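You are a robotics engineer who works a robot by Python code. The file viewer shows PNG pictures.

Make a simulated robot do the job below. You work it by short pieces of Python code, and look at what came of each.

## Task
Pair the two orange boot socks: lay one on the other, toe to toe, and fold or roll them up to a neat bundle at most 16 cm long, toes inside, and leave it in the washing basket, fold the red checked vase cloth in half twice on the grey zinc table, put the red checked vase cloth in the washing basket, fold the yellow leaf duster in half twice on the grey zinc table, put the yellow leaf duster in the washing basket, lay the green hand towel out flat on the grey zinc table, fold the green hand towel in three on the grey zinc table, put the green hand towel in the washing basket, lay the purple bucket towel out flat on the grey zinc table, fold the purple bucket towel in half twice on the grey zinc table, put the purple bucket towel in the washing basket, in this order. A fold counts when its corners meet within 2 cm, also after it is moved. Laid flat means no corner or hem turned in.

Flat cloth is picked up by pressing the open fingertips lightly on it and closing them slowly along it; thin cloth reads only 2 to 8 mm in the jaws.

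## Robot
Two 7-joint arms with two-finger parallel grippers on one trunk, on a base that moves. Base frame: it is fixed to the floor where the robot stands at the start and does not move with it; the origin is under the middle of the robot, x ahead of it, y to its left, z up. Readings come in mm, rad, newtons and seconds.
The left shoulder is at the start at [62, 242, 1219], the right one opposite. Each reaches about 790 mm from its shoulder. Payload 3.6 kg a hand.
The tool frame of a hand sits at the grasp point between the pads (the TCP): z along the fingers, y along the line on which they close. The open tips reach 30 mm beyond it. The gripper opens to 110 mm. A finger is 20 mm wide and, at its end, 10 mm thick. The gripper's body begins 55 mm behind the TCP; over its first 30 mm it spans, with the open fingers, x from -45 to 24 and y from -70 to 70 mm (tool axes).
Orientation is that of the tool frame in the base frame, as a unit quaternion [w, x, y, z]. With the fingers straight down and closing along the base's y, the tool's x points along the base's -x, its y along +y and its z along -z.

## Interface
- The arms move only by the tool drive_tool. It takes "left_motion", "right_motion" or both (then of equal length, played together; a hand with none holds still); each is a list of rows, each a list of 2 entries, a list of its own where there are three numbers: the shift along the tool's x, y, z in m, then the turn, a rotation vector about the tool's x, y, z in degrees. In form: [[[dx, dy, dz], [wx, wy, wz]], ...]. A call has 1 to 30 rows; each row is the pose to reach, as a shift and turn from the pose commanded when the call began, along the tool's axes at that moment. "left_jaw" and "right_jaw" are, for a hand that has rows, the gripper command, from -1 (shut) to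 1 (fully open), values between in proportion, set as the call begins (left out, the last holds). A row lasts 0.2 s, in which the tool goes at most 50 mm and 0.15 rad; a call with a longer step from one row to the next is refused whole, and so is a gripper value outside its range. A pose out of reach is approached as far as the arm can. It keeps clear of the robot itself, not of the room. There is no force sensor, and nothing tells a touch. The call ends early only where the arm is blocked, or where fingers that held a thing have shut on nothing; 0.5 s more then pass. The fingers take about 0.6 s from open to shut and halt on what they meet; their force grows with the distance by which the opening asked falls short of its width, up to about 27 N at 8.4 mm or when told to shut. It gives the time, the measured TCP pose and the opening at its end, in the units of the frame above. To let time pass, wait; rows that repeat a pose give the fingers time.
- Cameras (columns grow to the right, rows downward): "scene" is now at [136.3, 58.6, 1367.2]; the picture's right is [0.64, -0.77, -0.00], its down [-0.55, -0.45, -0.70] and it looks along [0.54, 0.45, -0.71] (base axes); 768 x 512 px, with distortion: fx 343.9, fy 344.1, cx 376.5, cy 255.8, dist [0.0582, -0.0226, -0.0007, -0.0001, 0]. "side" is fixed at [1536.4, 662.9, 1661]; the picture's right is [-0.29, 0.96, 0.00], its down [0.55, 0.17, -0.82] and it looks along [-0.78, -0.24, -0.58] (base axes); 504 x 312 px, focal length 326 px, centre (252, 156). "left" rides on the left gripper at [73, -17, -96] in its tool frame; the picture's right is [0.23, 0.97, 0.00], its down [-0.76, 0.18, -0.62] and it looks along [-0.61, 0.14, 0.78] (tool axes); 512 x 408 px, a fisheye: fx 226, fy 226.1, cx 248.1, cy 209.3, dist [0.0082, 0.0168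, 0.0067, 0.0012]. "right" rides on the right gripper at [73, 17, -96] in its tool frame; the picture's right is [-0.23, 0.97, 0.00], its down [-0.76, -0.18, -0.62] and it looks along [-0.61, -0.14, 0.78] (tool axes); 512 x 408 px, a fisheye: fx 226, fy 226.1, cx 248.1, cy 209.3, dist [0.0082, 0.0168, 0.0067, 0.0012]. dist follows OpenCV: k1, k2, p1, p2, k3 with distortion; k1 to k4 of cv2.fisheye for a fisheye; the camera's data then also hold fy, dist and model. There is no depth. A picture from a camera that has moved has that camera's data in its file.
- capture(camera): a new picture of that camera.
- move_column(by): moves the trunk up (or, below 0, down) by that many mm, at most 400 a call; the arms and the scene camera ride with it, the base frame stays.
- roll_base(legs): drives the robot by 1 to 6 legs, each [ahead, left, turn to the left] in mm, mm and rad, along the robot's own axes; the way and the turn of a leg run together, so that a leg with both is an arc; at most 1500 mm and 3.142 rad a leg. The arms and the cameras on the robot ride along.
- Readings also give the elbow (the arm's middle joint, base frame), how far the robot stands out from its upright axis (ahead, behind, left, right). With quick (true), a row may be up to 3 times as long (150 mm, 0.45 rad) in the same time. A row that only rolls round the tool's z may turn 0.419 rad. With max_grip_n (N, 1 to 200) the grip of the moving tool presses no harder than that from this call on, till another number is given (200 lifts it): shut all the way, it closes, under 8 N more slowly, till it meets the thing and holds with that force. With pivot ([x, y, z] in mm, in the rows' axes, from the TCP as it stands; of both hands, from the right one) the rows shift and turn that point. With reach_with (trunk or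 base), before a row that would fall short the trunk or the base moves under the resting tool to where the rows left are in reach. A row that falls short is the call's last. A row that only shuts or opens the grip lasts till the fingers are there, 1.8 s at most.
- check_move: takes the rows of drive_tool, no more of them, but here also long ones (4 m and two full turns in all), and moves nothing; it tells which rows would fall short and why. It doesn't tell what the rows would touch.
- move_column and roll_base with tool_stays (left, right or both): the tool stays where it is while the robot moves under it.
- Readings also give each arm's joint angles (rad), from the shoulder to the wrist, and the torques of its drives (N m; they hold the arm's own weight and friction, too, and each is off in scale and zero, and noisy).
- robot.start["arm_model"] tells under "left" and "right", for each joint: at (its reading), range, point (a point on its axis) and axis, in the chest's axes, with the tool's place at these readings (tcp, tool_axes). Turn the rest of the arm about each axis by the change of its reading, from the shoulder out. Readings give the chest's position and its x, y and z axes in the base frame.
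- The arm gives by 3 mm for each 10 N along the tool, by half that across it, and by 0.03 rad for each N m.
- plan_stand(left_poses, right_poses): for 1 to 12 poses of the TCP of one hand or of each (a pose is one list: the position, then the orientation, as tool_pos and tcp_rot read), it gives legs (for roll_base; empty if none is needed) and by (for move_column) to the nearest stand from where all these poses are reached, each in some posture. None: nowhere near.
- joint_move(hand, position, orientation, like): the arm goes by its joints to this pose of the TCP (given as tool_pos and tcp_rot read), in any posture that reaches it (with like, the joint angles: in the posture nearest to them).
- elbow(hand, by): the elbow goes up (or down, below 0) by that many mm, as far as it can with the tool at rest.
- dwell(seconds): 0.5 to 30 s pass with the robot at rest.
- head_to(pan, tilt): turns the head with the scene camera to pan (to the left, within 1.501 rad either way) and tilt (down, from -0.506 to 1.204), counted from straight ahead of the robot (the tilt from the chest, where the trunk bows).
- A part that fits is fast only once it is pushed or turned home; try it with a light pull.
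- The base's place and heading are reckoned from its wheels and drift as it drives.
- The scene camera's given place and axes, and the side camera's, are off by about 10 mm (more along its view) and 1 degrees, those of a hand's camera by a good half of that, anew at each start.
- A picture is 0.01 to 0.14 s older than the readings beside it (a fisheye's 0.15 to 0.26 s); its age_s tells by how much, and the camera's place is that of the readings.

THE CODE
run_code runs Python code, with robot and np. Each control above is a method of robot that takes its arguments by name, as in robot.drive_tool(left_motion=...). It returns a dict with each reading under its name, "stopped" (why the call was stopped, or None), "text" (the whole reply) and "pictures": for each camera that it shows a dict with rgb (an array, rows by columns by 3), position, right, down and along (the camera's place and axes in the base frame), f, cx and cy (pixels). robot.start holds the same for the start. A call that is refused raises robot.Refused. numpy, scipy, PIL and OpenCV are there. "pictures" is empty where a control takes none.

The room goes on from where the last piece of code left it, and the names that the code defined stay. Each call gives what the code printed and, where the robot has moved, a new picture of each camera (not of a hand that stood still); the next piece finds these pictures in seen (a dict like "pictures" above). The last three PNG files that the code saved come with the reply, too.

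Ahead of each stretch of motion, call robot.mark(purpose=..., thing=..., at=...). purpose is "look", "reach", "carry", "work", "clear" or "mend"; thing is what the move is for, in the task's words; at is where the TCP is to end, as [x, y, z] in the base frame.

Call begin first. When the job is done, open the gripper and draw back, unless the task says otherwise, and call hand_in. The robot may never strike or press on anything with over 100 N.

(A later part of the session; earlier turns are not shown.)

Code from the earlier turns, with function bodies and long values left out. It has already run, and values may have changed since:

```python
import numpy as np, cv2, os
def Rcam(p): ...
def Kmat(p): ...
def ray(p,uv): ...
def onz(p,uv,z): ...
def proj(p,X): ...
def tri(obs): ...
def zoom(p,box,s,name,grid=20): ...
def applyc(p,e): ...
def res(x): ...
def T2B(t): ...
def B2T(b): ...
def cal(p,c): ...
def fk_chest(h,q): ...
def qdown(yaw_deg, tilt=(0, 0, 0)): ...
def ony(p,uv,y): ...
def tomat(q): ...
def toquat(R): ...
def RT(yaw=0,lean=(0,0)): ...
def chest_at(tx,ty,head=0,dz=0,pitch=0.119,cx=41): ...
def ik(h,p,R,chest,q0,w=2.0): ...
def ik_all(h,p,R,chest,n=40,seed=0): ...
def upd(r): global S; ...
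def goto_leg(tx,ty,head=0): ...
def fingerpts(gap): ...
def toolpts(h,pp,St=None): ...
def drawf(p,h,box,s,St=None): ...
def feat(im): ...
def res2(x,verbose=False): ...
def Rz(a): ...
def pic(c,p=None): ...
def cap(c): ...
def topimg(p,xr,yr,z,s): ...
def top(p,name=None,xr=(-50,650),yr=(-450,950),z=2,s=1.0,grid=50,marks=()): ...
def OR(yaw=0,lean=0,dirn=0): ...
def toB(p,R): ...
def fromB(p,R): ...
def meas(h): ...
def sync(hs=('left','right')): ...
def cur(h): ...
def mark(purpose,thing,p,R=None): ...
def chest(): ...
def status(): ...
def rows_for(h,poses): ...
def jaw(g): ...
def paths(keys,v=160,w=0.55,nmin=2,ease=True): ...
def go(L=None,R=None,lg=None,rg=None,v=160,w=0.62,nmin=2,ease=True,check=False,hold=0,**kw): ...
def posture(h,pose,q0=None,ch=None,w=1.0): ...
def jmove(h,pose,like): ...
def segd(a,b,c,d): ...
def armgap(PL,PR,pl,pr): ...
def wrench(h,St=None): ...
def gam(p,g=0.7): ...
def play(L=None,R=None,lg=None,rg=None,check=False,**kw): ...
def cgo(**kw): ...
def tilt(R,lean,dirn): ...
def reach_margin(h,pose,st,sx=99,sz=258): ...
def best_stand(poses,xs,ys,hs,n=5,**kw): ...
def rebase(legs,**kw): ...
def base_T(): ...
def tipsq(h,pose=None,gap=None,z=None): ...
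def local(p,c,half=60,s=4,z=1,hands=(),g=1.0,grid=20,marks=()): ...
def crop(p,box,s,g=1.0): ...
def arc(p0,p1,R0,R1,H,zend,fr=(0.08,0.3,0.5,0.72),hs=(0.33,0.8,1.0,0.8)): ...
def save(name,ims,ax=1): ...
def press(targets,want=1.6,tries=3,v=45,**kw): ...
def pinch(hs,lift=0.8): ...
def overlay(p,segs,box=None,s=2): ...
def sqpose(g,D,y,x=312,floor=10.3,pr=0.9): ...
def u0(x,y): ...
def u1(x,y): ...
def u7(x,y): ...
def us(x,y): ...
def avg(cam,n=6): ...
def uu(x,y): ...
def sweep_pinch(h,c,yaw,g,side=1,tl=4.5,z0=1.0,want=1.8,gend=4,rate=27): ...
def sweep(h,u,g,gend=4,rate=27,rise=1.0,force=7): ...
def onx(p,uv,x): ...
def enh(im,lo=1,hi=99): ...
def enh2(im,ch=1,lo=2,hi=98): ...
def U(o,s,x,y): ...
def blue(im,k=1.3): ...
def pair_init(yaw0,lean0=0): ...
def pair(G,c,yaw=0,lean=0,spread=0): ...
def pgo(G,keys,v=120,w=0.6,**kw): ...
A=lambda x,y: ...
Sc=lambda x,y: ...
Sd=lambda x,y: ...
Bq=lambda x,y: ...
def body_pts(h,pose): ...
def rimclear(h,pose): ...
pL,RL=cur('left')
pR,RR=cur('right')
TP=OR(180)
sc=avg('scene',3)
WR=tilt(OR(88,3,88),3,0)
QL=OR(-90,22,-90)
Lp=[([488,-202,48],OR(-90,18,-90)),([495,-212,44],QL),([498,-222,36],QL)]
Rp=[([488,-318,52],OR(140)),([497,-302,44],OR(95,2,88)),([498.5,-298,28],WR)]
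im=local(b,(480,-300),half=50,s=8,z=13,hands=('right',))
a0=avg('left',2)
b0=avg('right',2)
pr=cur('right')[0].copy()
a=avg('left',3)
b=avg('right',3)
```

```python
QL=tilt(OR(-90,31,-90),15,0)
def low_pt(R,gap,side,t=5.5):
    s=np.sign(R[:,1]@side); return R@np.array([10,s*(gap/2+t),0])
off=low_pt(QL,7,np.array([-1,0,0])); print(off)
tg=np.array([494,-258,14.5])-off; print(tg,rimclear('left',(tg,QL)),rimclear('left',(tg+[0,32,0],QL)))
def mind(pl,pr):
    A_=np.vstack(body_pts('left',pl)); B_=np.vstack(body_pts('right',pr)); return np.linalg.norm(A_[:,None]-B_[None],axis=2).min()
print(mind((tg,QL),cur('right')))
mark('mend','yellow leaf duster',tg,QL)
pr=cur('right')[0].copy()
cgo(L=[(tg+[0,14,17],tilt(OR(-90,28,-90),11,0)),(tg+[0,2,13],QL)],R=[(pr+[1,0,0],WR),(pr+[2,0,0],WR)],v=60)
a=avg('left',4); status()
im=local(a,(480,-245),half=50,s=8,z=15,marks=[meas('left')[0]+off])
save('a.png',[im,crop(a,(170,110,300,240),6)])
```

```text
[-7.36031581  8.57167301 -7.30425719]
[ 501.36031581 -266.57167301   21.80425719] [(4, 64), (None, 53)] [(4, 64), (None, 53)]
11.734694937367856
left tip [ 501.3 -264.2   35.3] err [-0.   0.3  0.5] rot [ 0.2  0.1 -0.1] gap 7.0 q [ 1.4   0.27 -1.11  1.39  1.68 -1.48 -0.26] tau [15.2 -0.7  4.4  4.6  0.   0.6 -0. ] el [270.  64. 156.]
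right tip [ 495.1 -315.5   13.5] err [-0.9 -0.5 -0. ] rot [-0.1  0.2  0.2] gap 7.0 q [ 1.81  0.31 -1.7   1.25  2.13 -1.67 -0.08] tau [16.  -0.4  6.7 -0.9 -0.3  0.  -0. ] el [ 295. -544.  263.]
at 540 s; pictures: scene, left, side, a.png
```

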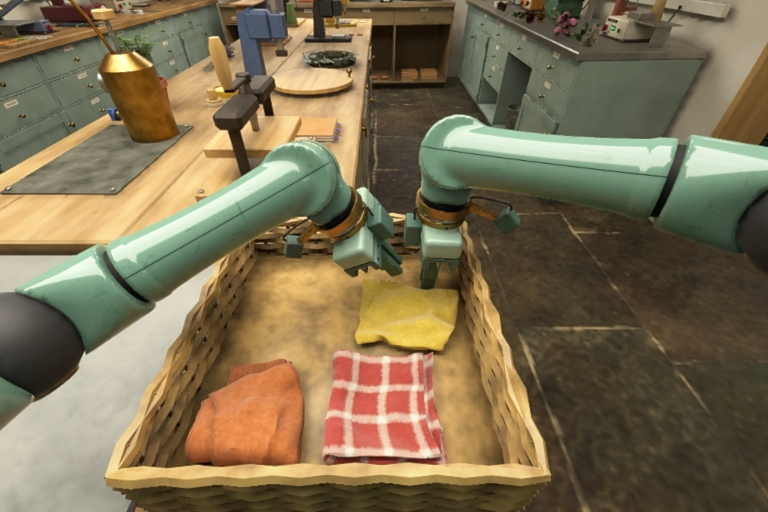

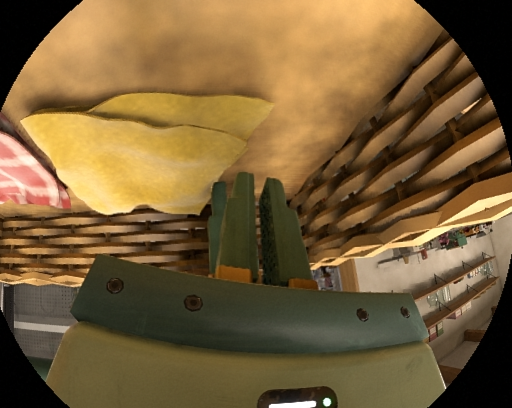

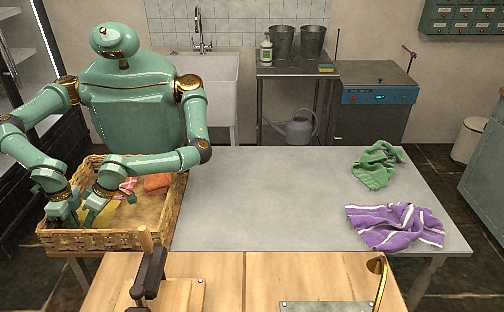

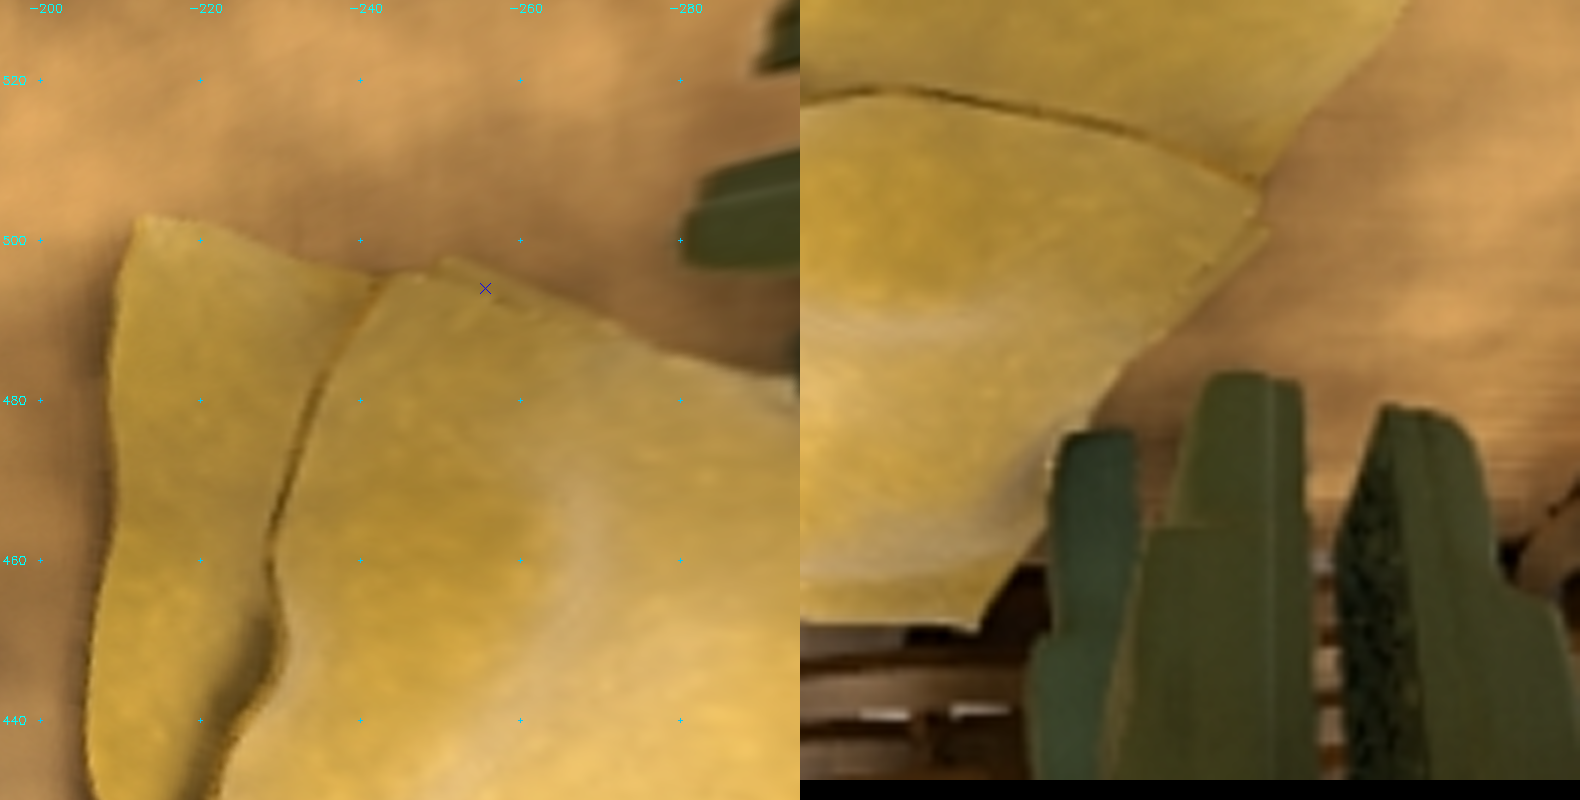

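```python
b=avg('right',4); sc=avg('scene',3)
save('a.png',[local(b,(470,-310),half=40,s=10,z=13,g=0.7),top(sc,xr=(350,550),yr=(-380,-180),z=14,s=4,grid=20)])
save('b.png',[crop(gam(a,0.8),(60,80,290,170),7)])
```

```text
at 540 s; pictures: a.png, b.png
```

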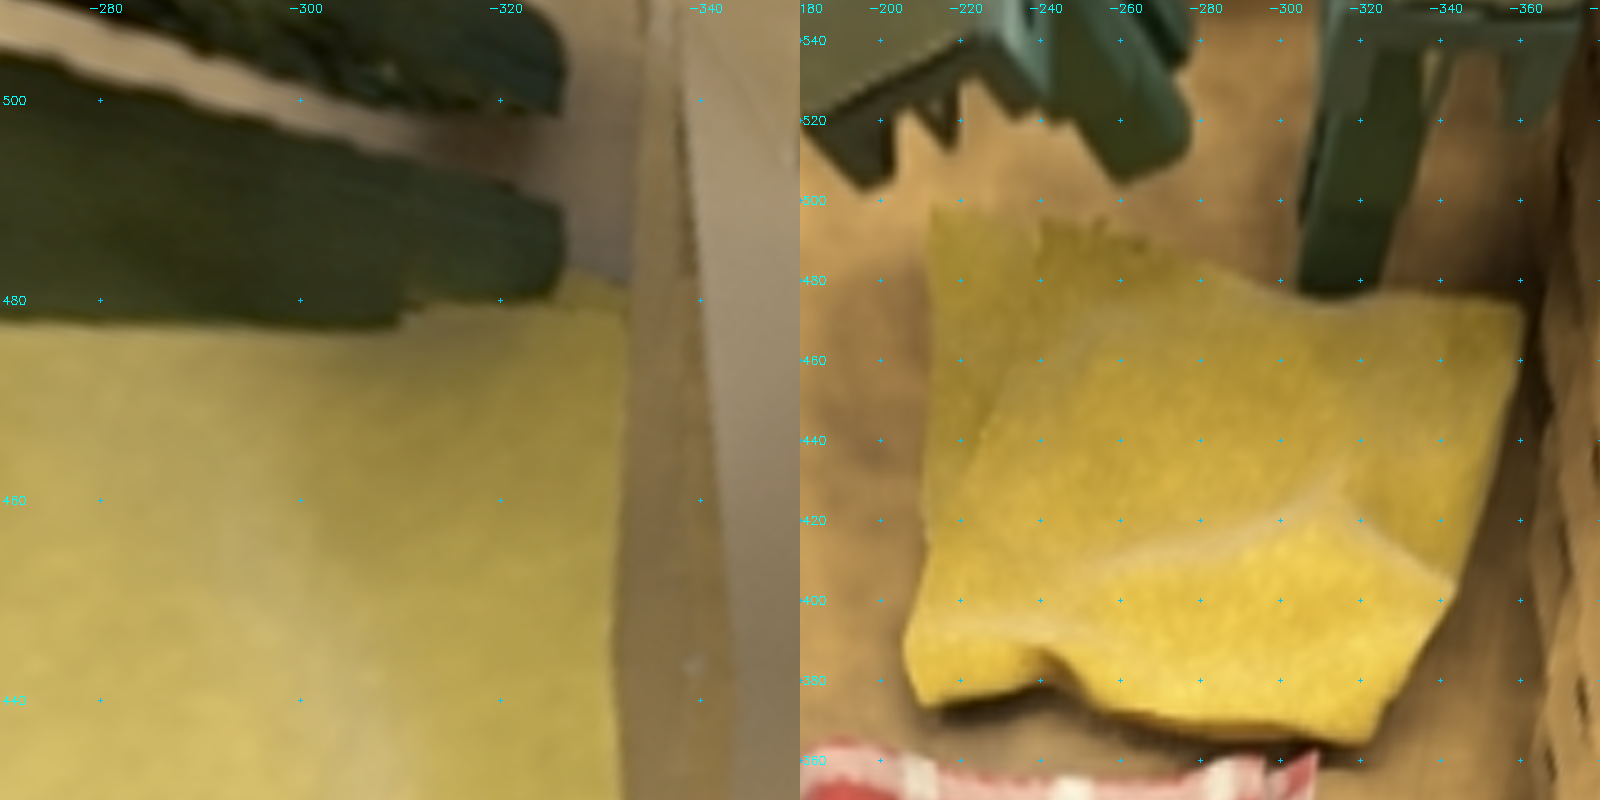

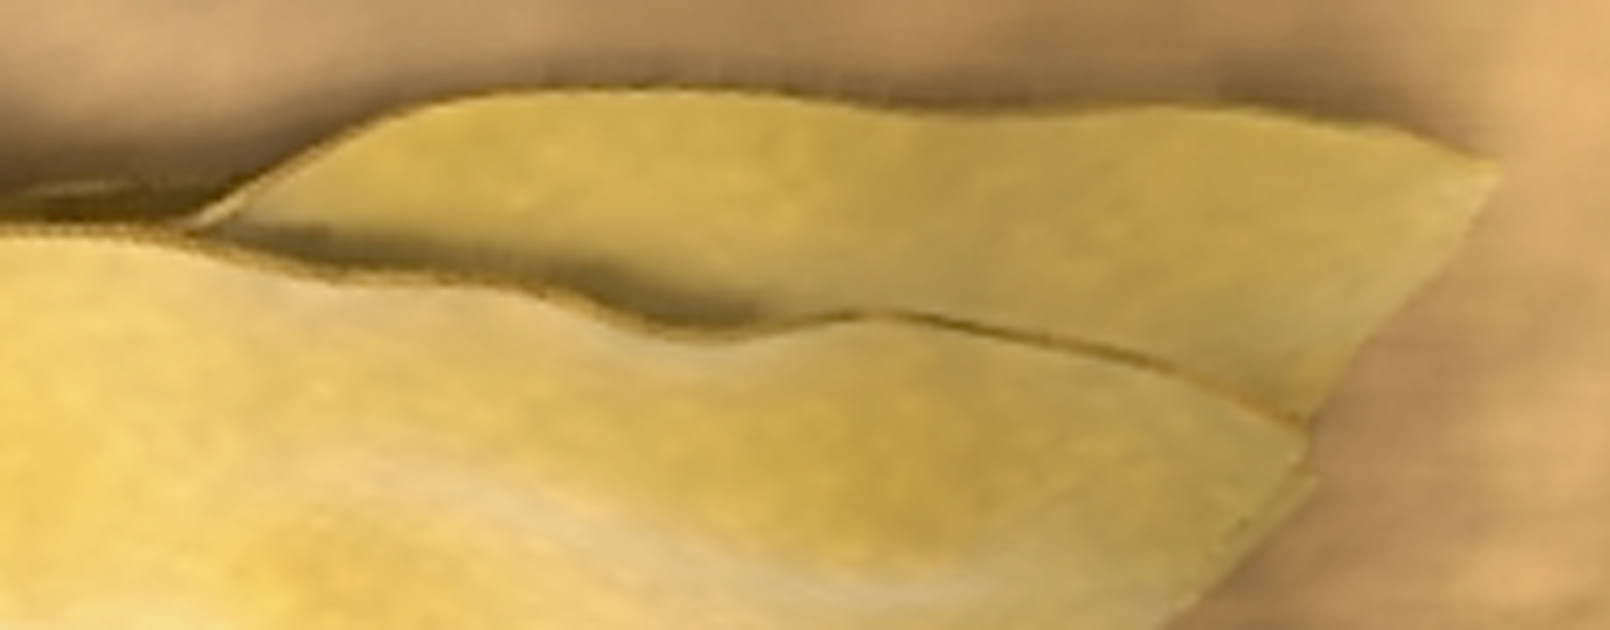

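```python
tg=np.array([494,-255,14.2])-off
press({'left':(tg[:2],tg[2]-1.5,QL)},want=1.1,tries=2)
play(R=[(cur('right')[0]+[-1,0,-1.2],WR)])
a0=avg('left',2); status()
pl=cur('left')[0].copy()
go(L=[(pl+[1,26,0],QL)],v=25)
a=avg('left',3); sc=avg('scene',3); status()
save('a.png',[local(a0,(480,-235),half=50,s=8,z=14),local(a,(480,-235),half=50,s=8,z=14)])
save('b.png',[top(sc,xr=(350,550),yr=(-380,-180),z=14,s=4,grid=20),local(avg('right',3),(470,-310),half=40,s=10,z=13,g=0.7)])
```

```text
z {'left': 20.0} give {'left': -0.7}
z {'left': 18.4} give {'left': 0.3}
left tip [ 500.7 -263.6   18.7] err [-0.7 -0.   0.3] rot [-0.3 -0.   0.4] gap 6.8 q [ 1.37  0.28 -1.11  1.39  1.65 -1.44 -0.28] tau [13.8 -0.4  3.7  4.2  0.1  0.4  0. ] el [265.  65. 147.]
right tip [ 495.  -315.4   13.4] err [-0.  -0.4  1.1] rot [-0.1  0.2  0.2] gap 7.0 q [ 1.81  0.31 -1.7   1.25  2.12 -1.67 -0.08] tau [15.2 -0.2  6.2 -0.7 -0.1  0.1 -0. ] el [ 295. -544.  263.]
left tip [ 501.8 -238.8   18.7] err [-0.6 -1.2  0.3] rot [-0.5  0.   0.3] gap 6.5 q [ 1.35  0.34 -1.09  1.42  1.68 -1.45 -0.31] tau [13.2  1.6  3.6  3.5 -0.2 -0.3 -0.1] el [259.  85. 145.]
right tip [ 494.3 -315.1   13.6] err [-0.7 -0.1  1.3] rot [0.1 0.2 0.2] gap 6.8 q [ 1.81  0.31 -1.7   1.25  2.12 -1.66 -0.08] tau [14.9 -0.1  6.1 -0.8 -0.2 -0.  -0.1] el [ 295. -544.  263.]
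at 543 s; pictures: scene, left, side, a.png, b.png
```

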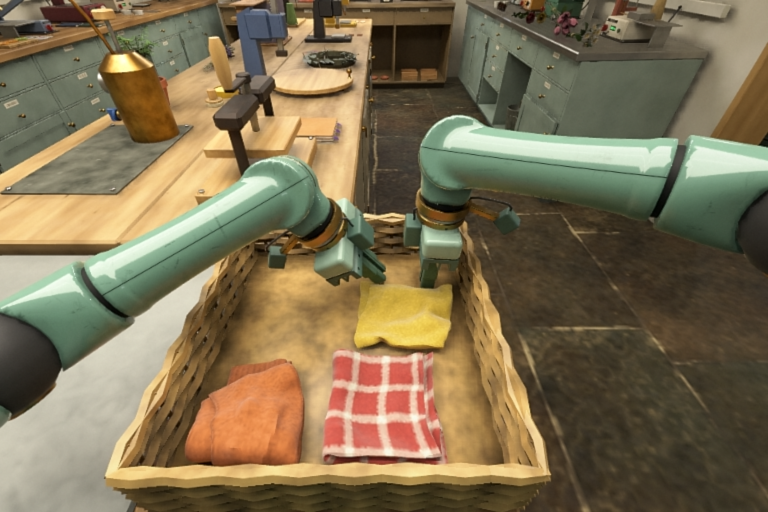

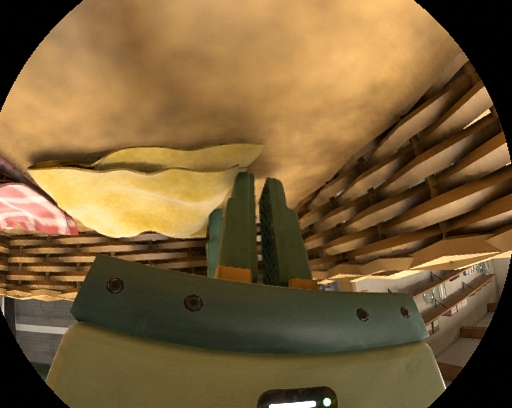

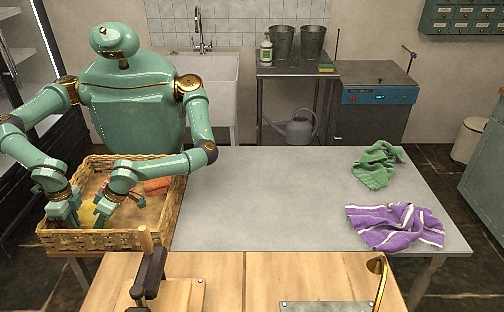

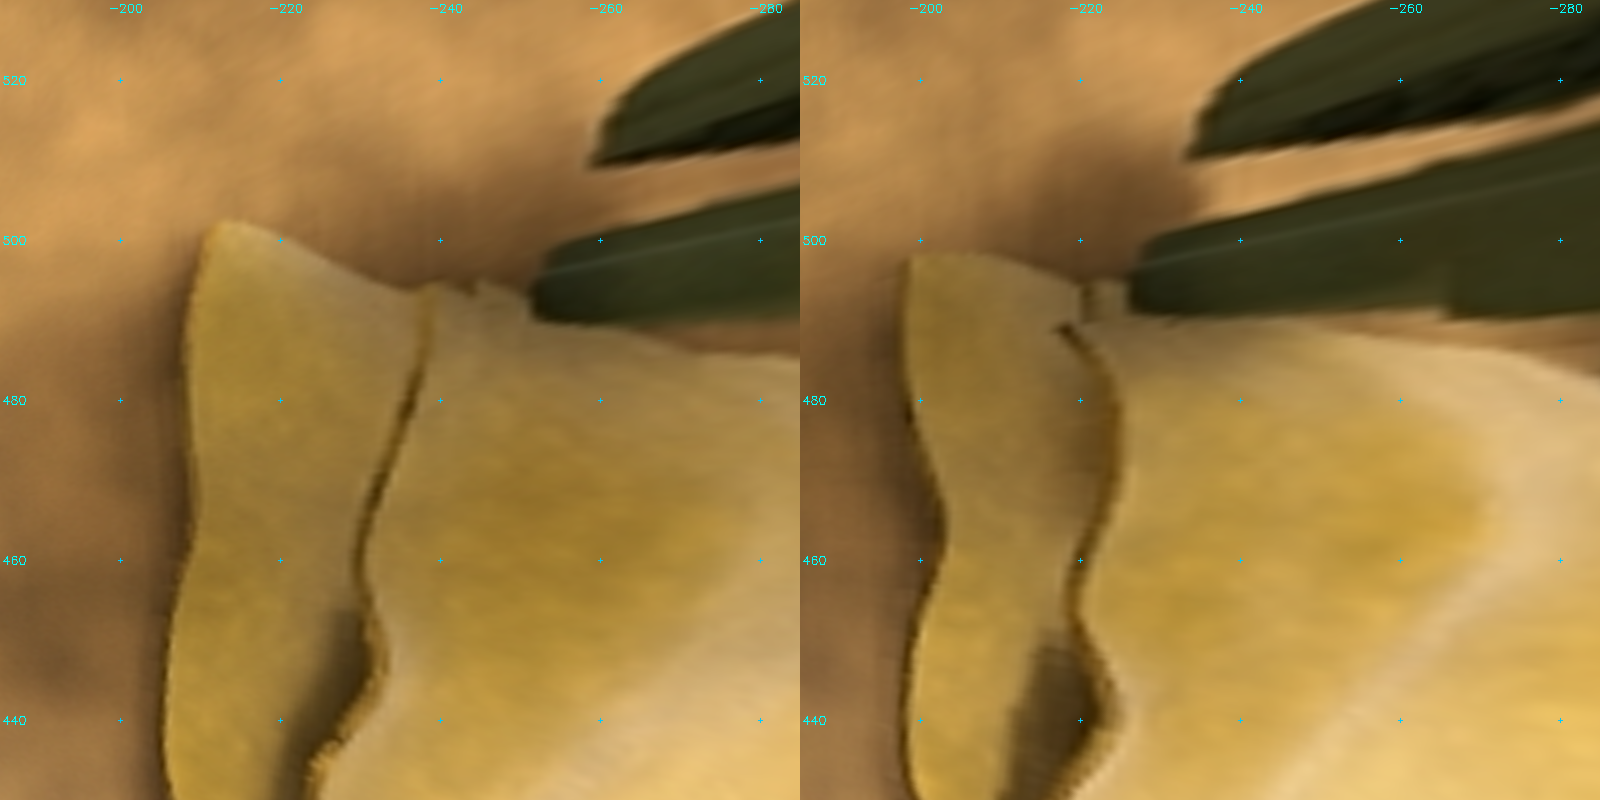

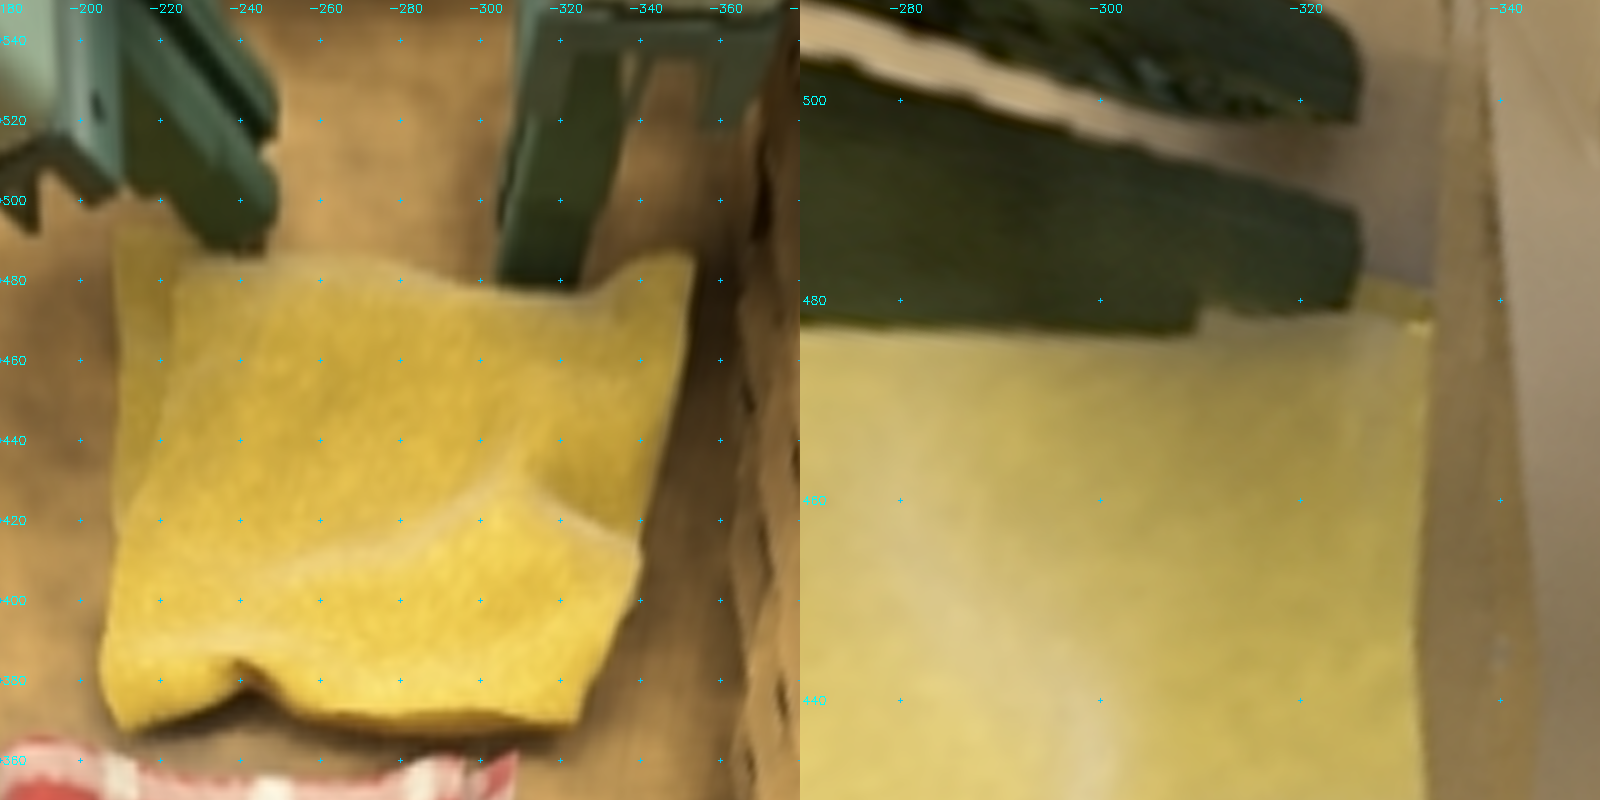

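```python
go(L=[(pl+[3,33,0],QL)],v=25)
pl2=cur('left')[0].copy(); pr=cur('right')[0].copy()
TP=OR(175)
mark('clear','yellow leaf duster',[470,-300,60],TP)
Lp=[(pl2+[1,2,14],QL),([498,-205,48],tilt(OR(-90,28,-90),10,0)),([490,-180,45],tilt(OR(-90,32,-90),6,0)),([488,-178,42],tilt(OR(-90,32,-90),6,0))]
Rp=[(pr+[2,0,14],WR),([496,-315,50],OR(105)),([478,-312,62],OR(160)),([470,-310,62],TP)]
for l_,r_ in zip(Lp,Rp): print(rimclear('left',(np.array(l_[0]),l_[1])),rimclear('right',(np.array(r_[0]),r_[1])))
cgo(L=Lp,R=Rp,rg=70,v=[50,100,100,80],w=0.7)
a=avg('left',4); b=avg('right',4); sc=avg('scene',3); status()
save('a.png',[top(b,xr=(430,530),yr=(-370,-180),z=13,s=7,grid=20)])
save('b.png',[local(a,(480,-225),half=50,s=8,z=13),top(sc,xr=(350,550),yr=(-380,-180),z=14,s=4,grid=20)])
```

```text
[(14, 74), (None, 64)] [(20, 106), (38, 129)]
[(29, 100), (None, 91)] [(42, 135), (67, 160)]
[(18, 97), (7, 81)] [(54, 147), (79, 172)]
[(None, 94), (-15, 78)] [(54, 147), (79, 172)]
left tip [ 487.5 -177.    41.3] err [-0.5  1.  -0.7] rot [ 0.1 -0.1  0.4] gap 7.0 q [ 1.4   0.47 -1.06  1.43  1.97 -1.62 -0.3 ] tau [14.6  1.1  4.6  4.1  0.2  0.6  0. ] el [252. 123. 165.]
right tip [ 469.9 -309.6   61.4] err [-0.1  0.4 -0.6] rot [-0.1  0.2 -0.1] gap 69.9 q [ 1.76  0.29 -1.45  1.3   2.21 -2.06 -1.33] tau [16.9 -0.9  7.  -0.1 -0.1  0.1  0. ] el [ 296. -539.  254.]
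at 547 s; pictures: scene, right, left, side, a.png, b.png
```

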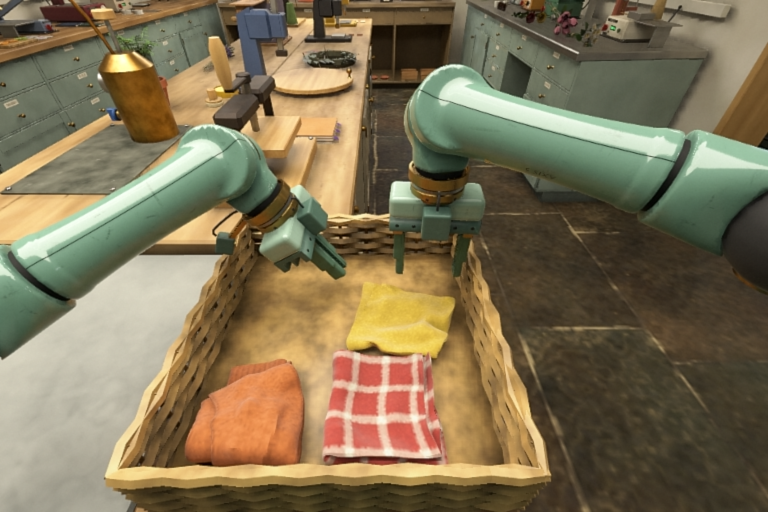

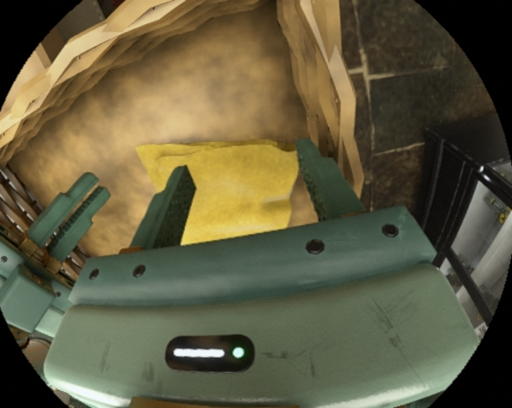

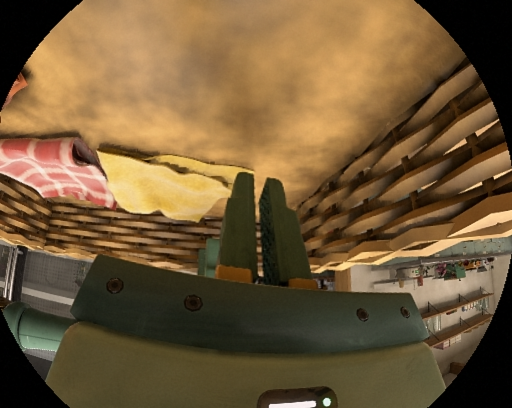

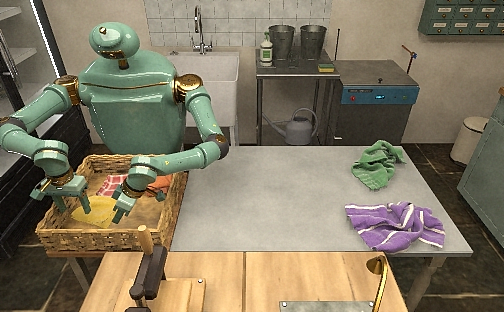

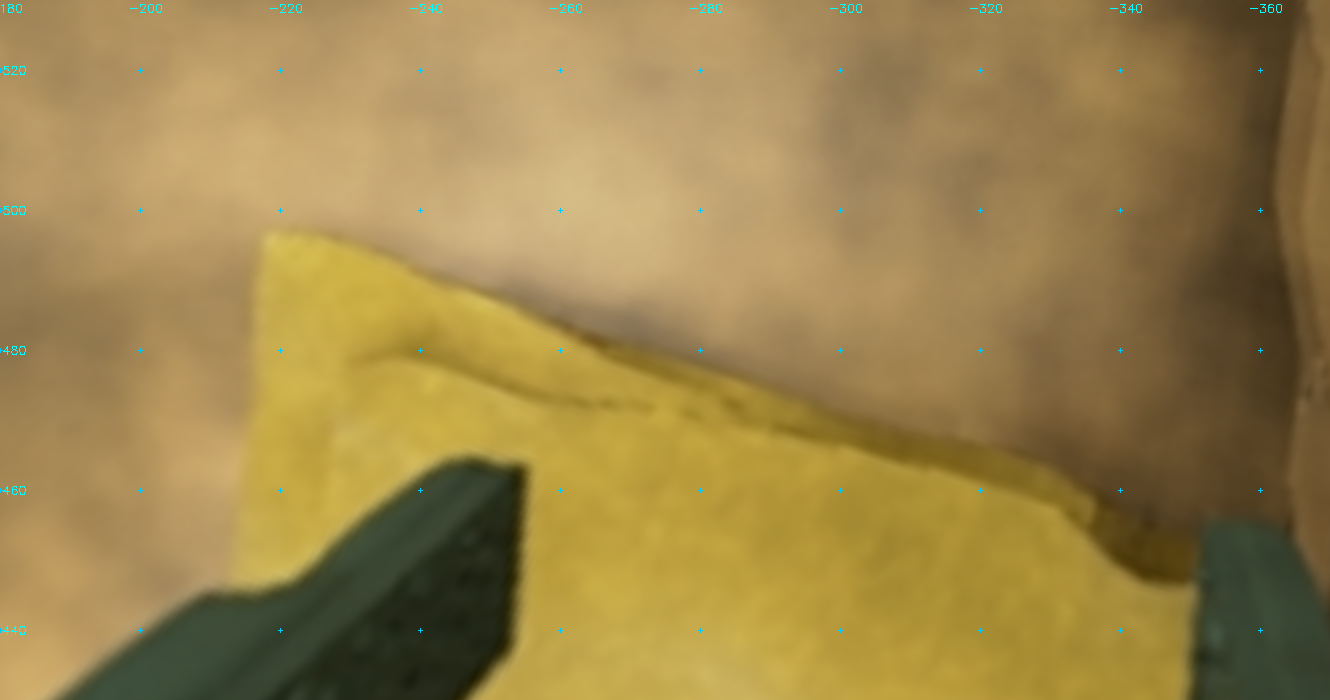

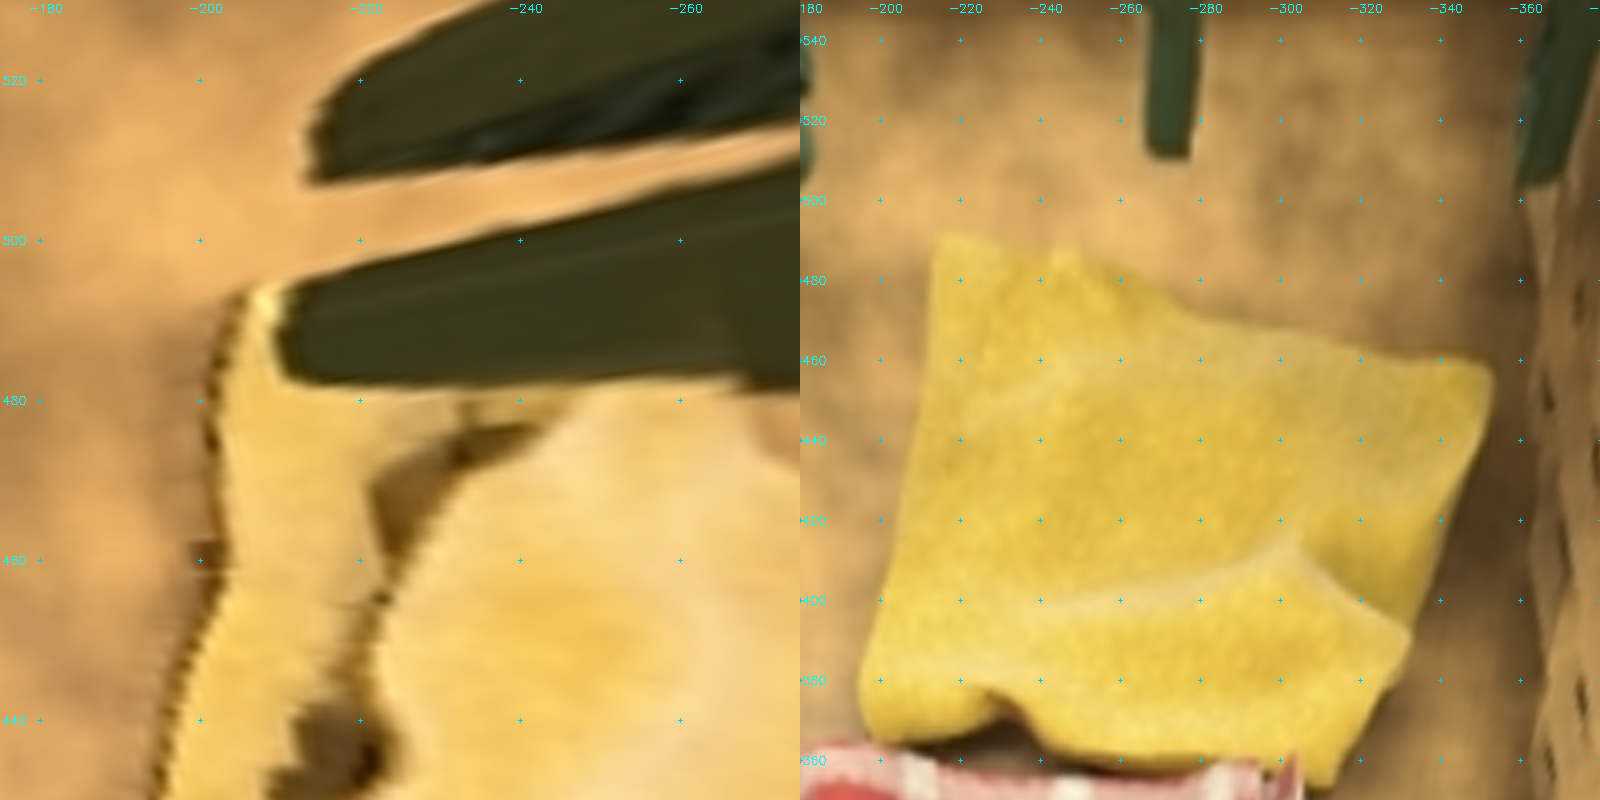

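```python
OS=tilt(tilt(OR(169),1.2,79),4,-11)
QV=tilt(OR(-90,26,-90),6,0)
c=np.array([482,-284.4,0.])
mark('mend','yellow leaf duster',c+[0,0,14],OS)
Lp=[([486,-180,56],tilt(OR(-90,29,-90),6,0)),([484,-178,66],QV)]; Rp=[(c+[-2,-4,46],OS),(c+[0,0,27],OS)]
for l_,r_ in zip(Lp,Rp):
    pl_=(np.array(l_[0]),l_[1]); pr_=(np.array(r_[0]),r_[1]); print(rimclear('left',pl_),rimclear('right',pr_),round(mind(pl_,pr_)))
print(rimclear('right',(c+[0,0,13],OS)))
cgo(L=Lp,R=Rp,lg=60,rg=50,v=[80,50])
a=avg('left',4); b=avg('right',4); status()
save('a.png',[local(b,(470,-275),half=70,s=8,z=14,hands=('right',),g=0.8)])
save('b.png',[local(a,(475,-240),half=50,s=8,z=14)])
```

```text
[(None, 112), (26, 99)] [(38, 126), (68, 159)] 40
[(None, 125), (43, 117)] [(None, 107), (49, 140)] 33
[(None, 93), (35, 126)]
left tip [ 483.9 -177.6   65. ] err [-0.1  0.4 -1. ] rot [-0.2  0.1  0.3] gap 60.3 q [ 1.5   0.45 -1.12  1.44  2.01 -1.72 -0.17] tau [15.6  0.9  4.4  3.4  0.1  0.4  0.1] el [263. 117. 191.]
right tip [ 481.9 -284.3   26.4] err [-0.1  0.1 -0.6] rot [0.1 0.  0.3] gap 49.9 q [ 1.68  0.23 -1.45  1.28  2.02 -1.94 -1.28] tau [16.4  0.2  7.5  0.5 -0.3  0.1 -0.1] el [ 297. -521.  232.]
at 549 s; pictures: scene, right, left, side, a.png, b.png
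```

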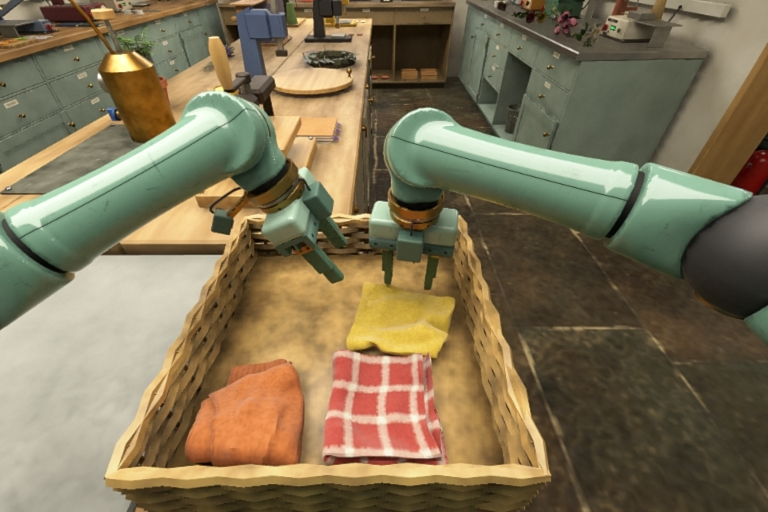

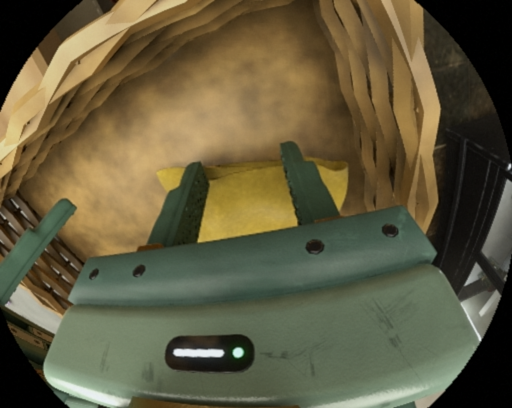

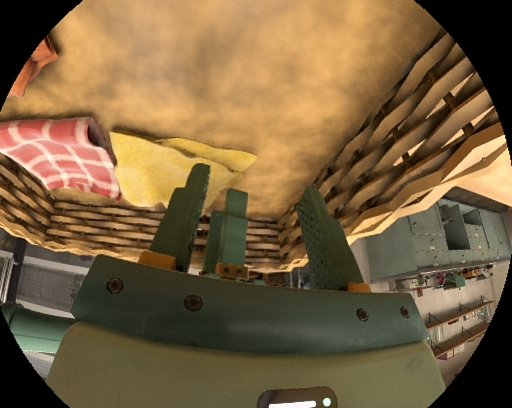

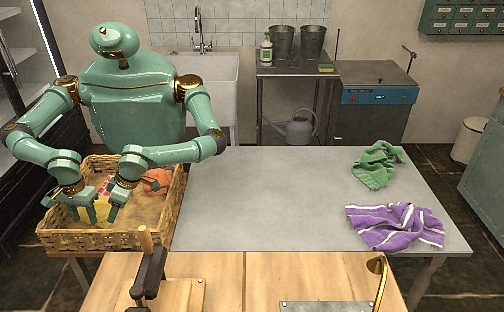

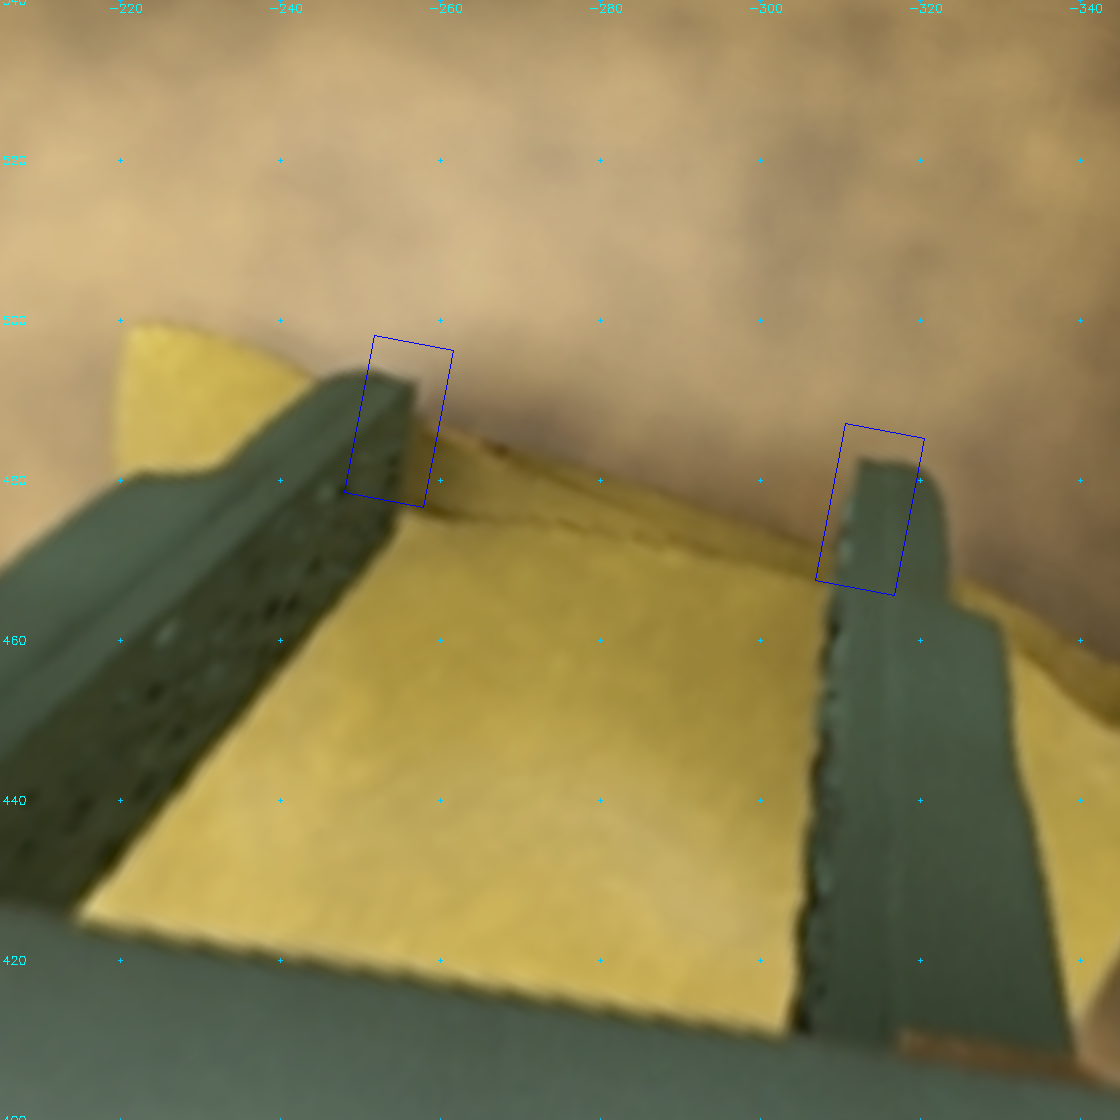

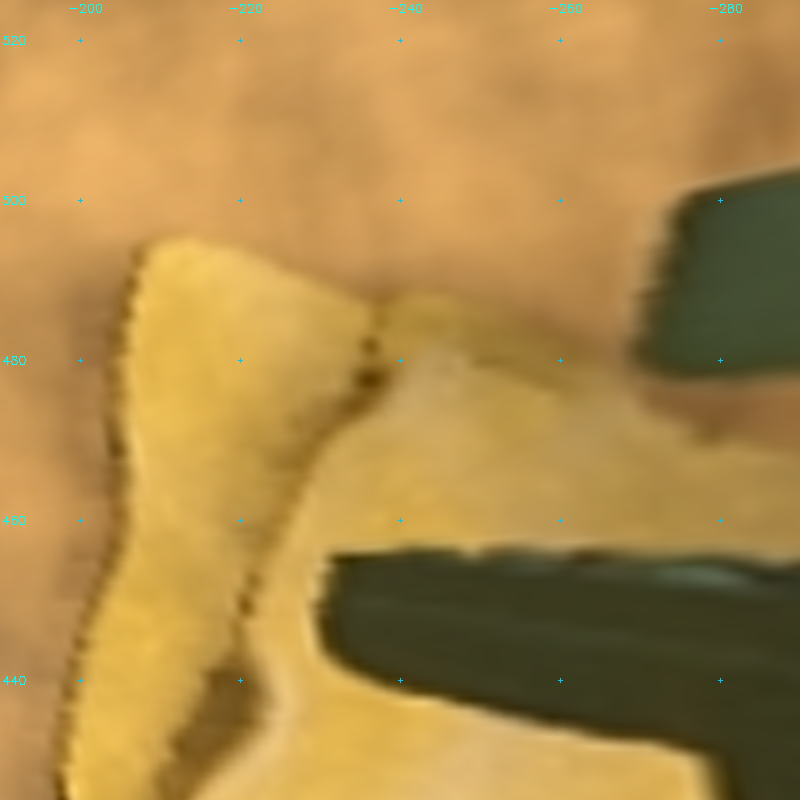

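```python
u3=np.array([0.30,0.954,0]); v3=np.array([0.954,-0.30,0])
QL=tilt(OR(-107,27,-107),13,-17); off=low_pt(QL,7,-v3)
tg=np.array([484.5,-209.5,11.5])-off-[0,0,0.8]
GD=OR(73,4,73); gd=np.array([463,-284,17.5])
Lp=[(tg+[0,14,34],tilt(OR(-100,27,-100),10,-10)),(tg+[0,4,24],QL),(tg+[0,0,12],QL)]; Rp=[([476,-292,40],OR(130)),(gd+[2,-4,20],OR(85,3,73)),(gd+[0,0,10],GD)]
ok=True
for l_,r_ in list(zip(Lp,Rp))+[((tg,QL),(gd,GD)),((tg-15*u3,QL),(gd,GD))]:
    pl_=(np.array(l_[0]),l_[1]); pr_=(np.array(r_[0]),r_[1]); cl,cr,m=rimclear('left',pl_),rimclear('right',pr_),round(mind(pl_,pr_)); print(cl,cr,m)
    ok&=all(x[0] is None or x[0]>=3 for x in cl+cr) and m>=10
print(ok,tg)
if ok:
    mark('mend','yellow leaf duster',tg-14*u3,QL)
    cgo(L=Lp,R=Rp,lg=6,rg=6,v=[100,100,50],w=0.7)
    a=avg('left',4); status()
    save('a.png',[local(a,(470,-230),half=50,s=8,z=12,marks=[meas('left')[0]+off]),crop(a,(150,100,300,220),6)])
```

```text
[(33, 104), (None, 96)] [(None, 125), (57, 150)] 12
[(26, 90), (None, 84)] [(None, 120), (49, 142)] 26
[(14, 78), (None, 72)] [(None, 111), (37, 130)] 28
[(2, 66), (None, 60)] [(None, 101), (27, 120)] 29
[(2, 66), (None, 60)] [(None, 101), (27, 120)] 14
False [ 489.30446921 -220.28605542   17.14810702]
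at 549 s; pictures: none, as the robot has not moved
```

```python
QL=tilt(OR(-107,27,-107),17,-17); off=low_pt(QL,7,-v3)
tg=np.array([484.5,-209.5,11.5])-off-[0,0,0.8]
Lp=[(tg+[0,17,34],tilt(OR(-100,27,-100),11,-10)),(tg+[0,4,24],QL),(tg+[0,0,12],QL)]
def safe(pairs,lim=3,lim2=10):
    ok=True
    for l_,r_ in pairs:
        pl_=(np.array(l_[0],float),l_[1]); pr_=(np.array(r_[0],float),r_[1]); cl,cr,m=rimclear('left',pl_),rimclear('right',pr_),round(mind(pl_,pr_)); print(cl,cr,m)
        ok&=all(x[0] is None or x[0]>=lim for x in cl+cr) and m>=lim2
    return ok
if safe(list(zip(Lp,Rp))+[((tg,QL),(gd,GD)),((tg-15*u3,QL),(gd,GD))]):
    mark('mend','yellow leaf duster',tg-14*u3,QL)
    cgo(L=Lp,R=Rp,lg=6,rg=6,v=[100,100,50],w=0.7)
    a=avg('left',4); status()
    save('a.png',[local(a,(470,-230),half=50,s=8,z=12,marks=[meas('left')[0]+off]),crop(a,(150,100,300,220),6)])
```

```text
[(35, 103), (None, 96)] [(None, 125), (57, 150)] 15
[(29, 85), (None, 81)] [(None, 120), (49, 142)] 28
[(17, 73), (None, 69)] [(None, 111), (37, 130)] 28
[(5, 61), (None, 57)] [(None, 101), (27, 120)] 28
[(None, 61), (None, 57)] [(None, 101), (27, 120)] 13
left tip [ 488.2 -220.3   29. ] err [-0.6 -0.1 -0.6] rot [-0.   0.1  0.4] gap 6.2 q [ 1.38  0.36 -1.06  1.41  1.84 -1.61 -0.57] tau [15.8  0.7  4.3  4.6  0.1  0.5  0.1] el [261.  90. 152.]
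right tip [ 462.5 -284.2   27. ] err [-0.5 -0.2 -0.5] rot [ 0.2  0.1 -0.2] gap 6.0 q [ 1.86  0.28 -1.73  1.35  2.19 -1.66  0.3 ] tau [16.5 -0.2  7.  -0.7 -0.2 -0.   0. ] el [ 295. -537.  278.]
at 552 s; pictures: scene, right, left, side, a.png
```

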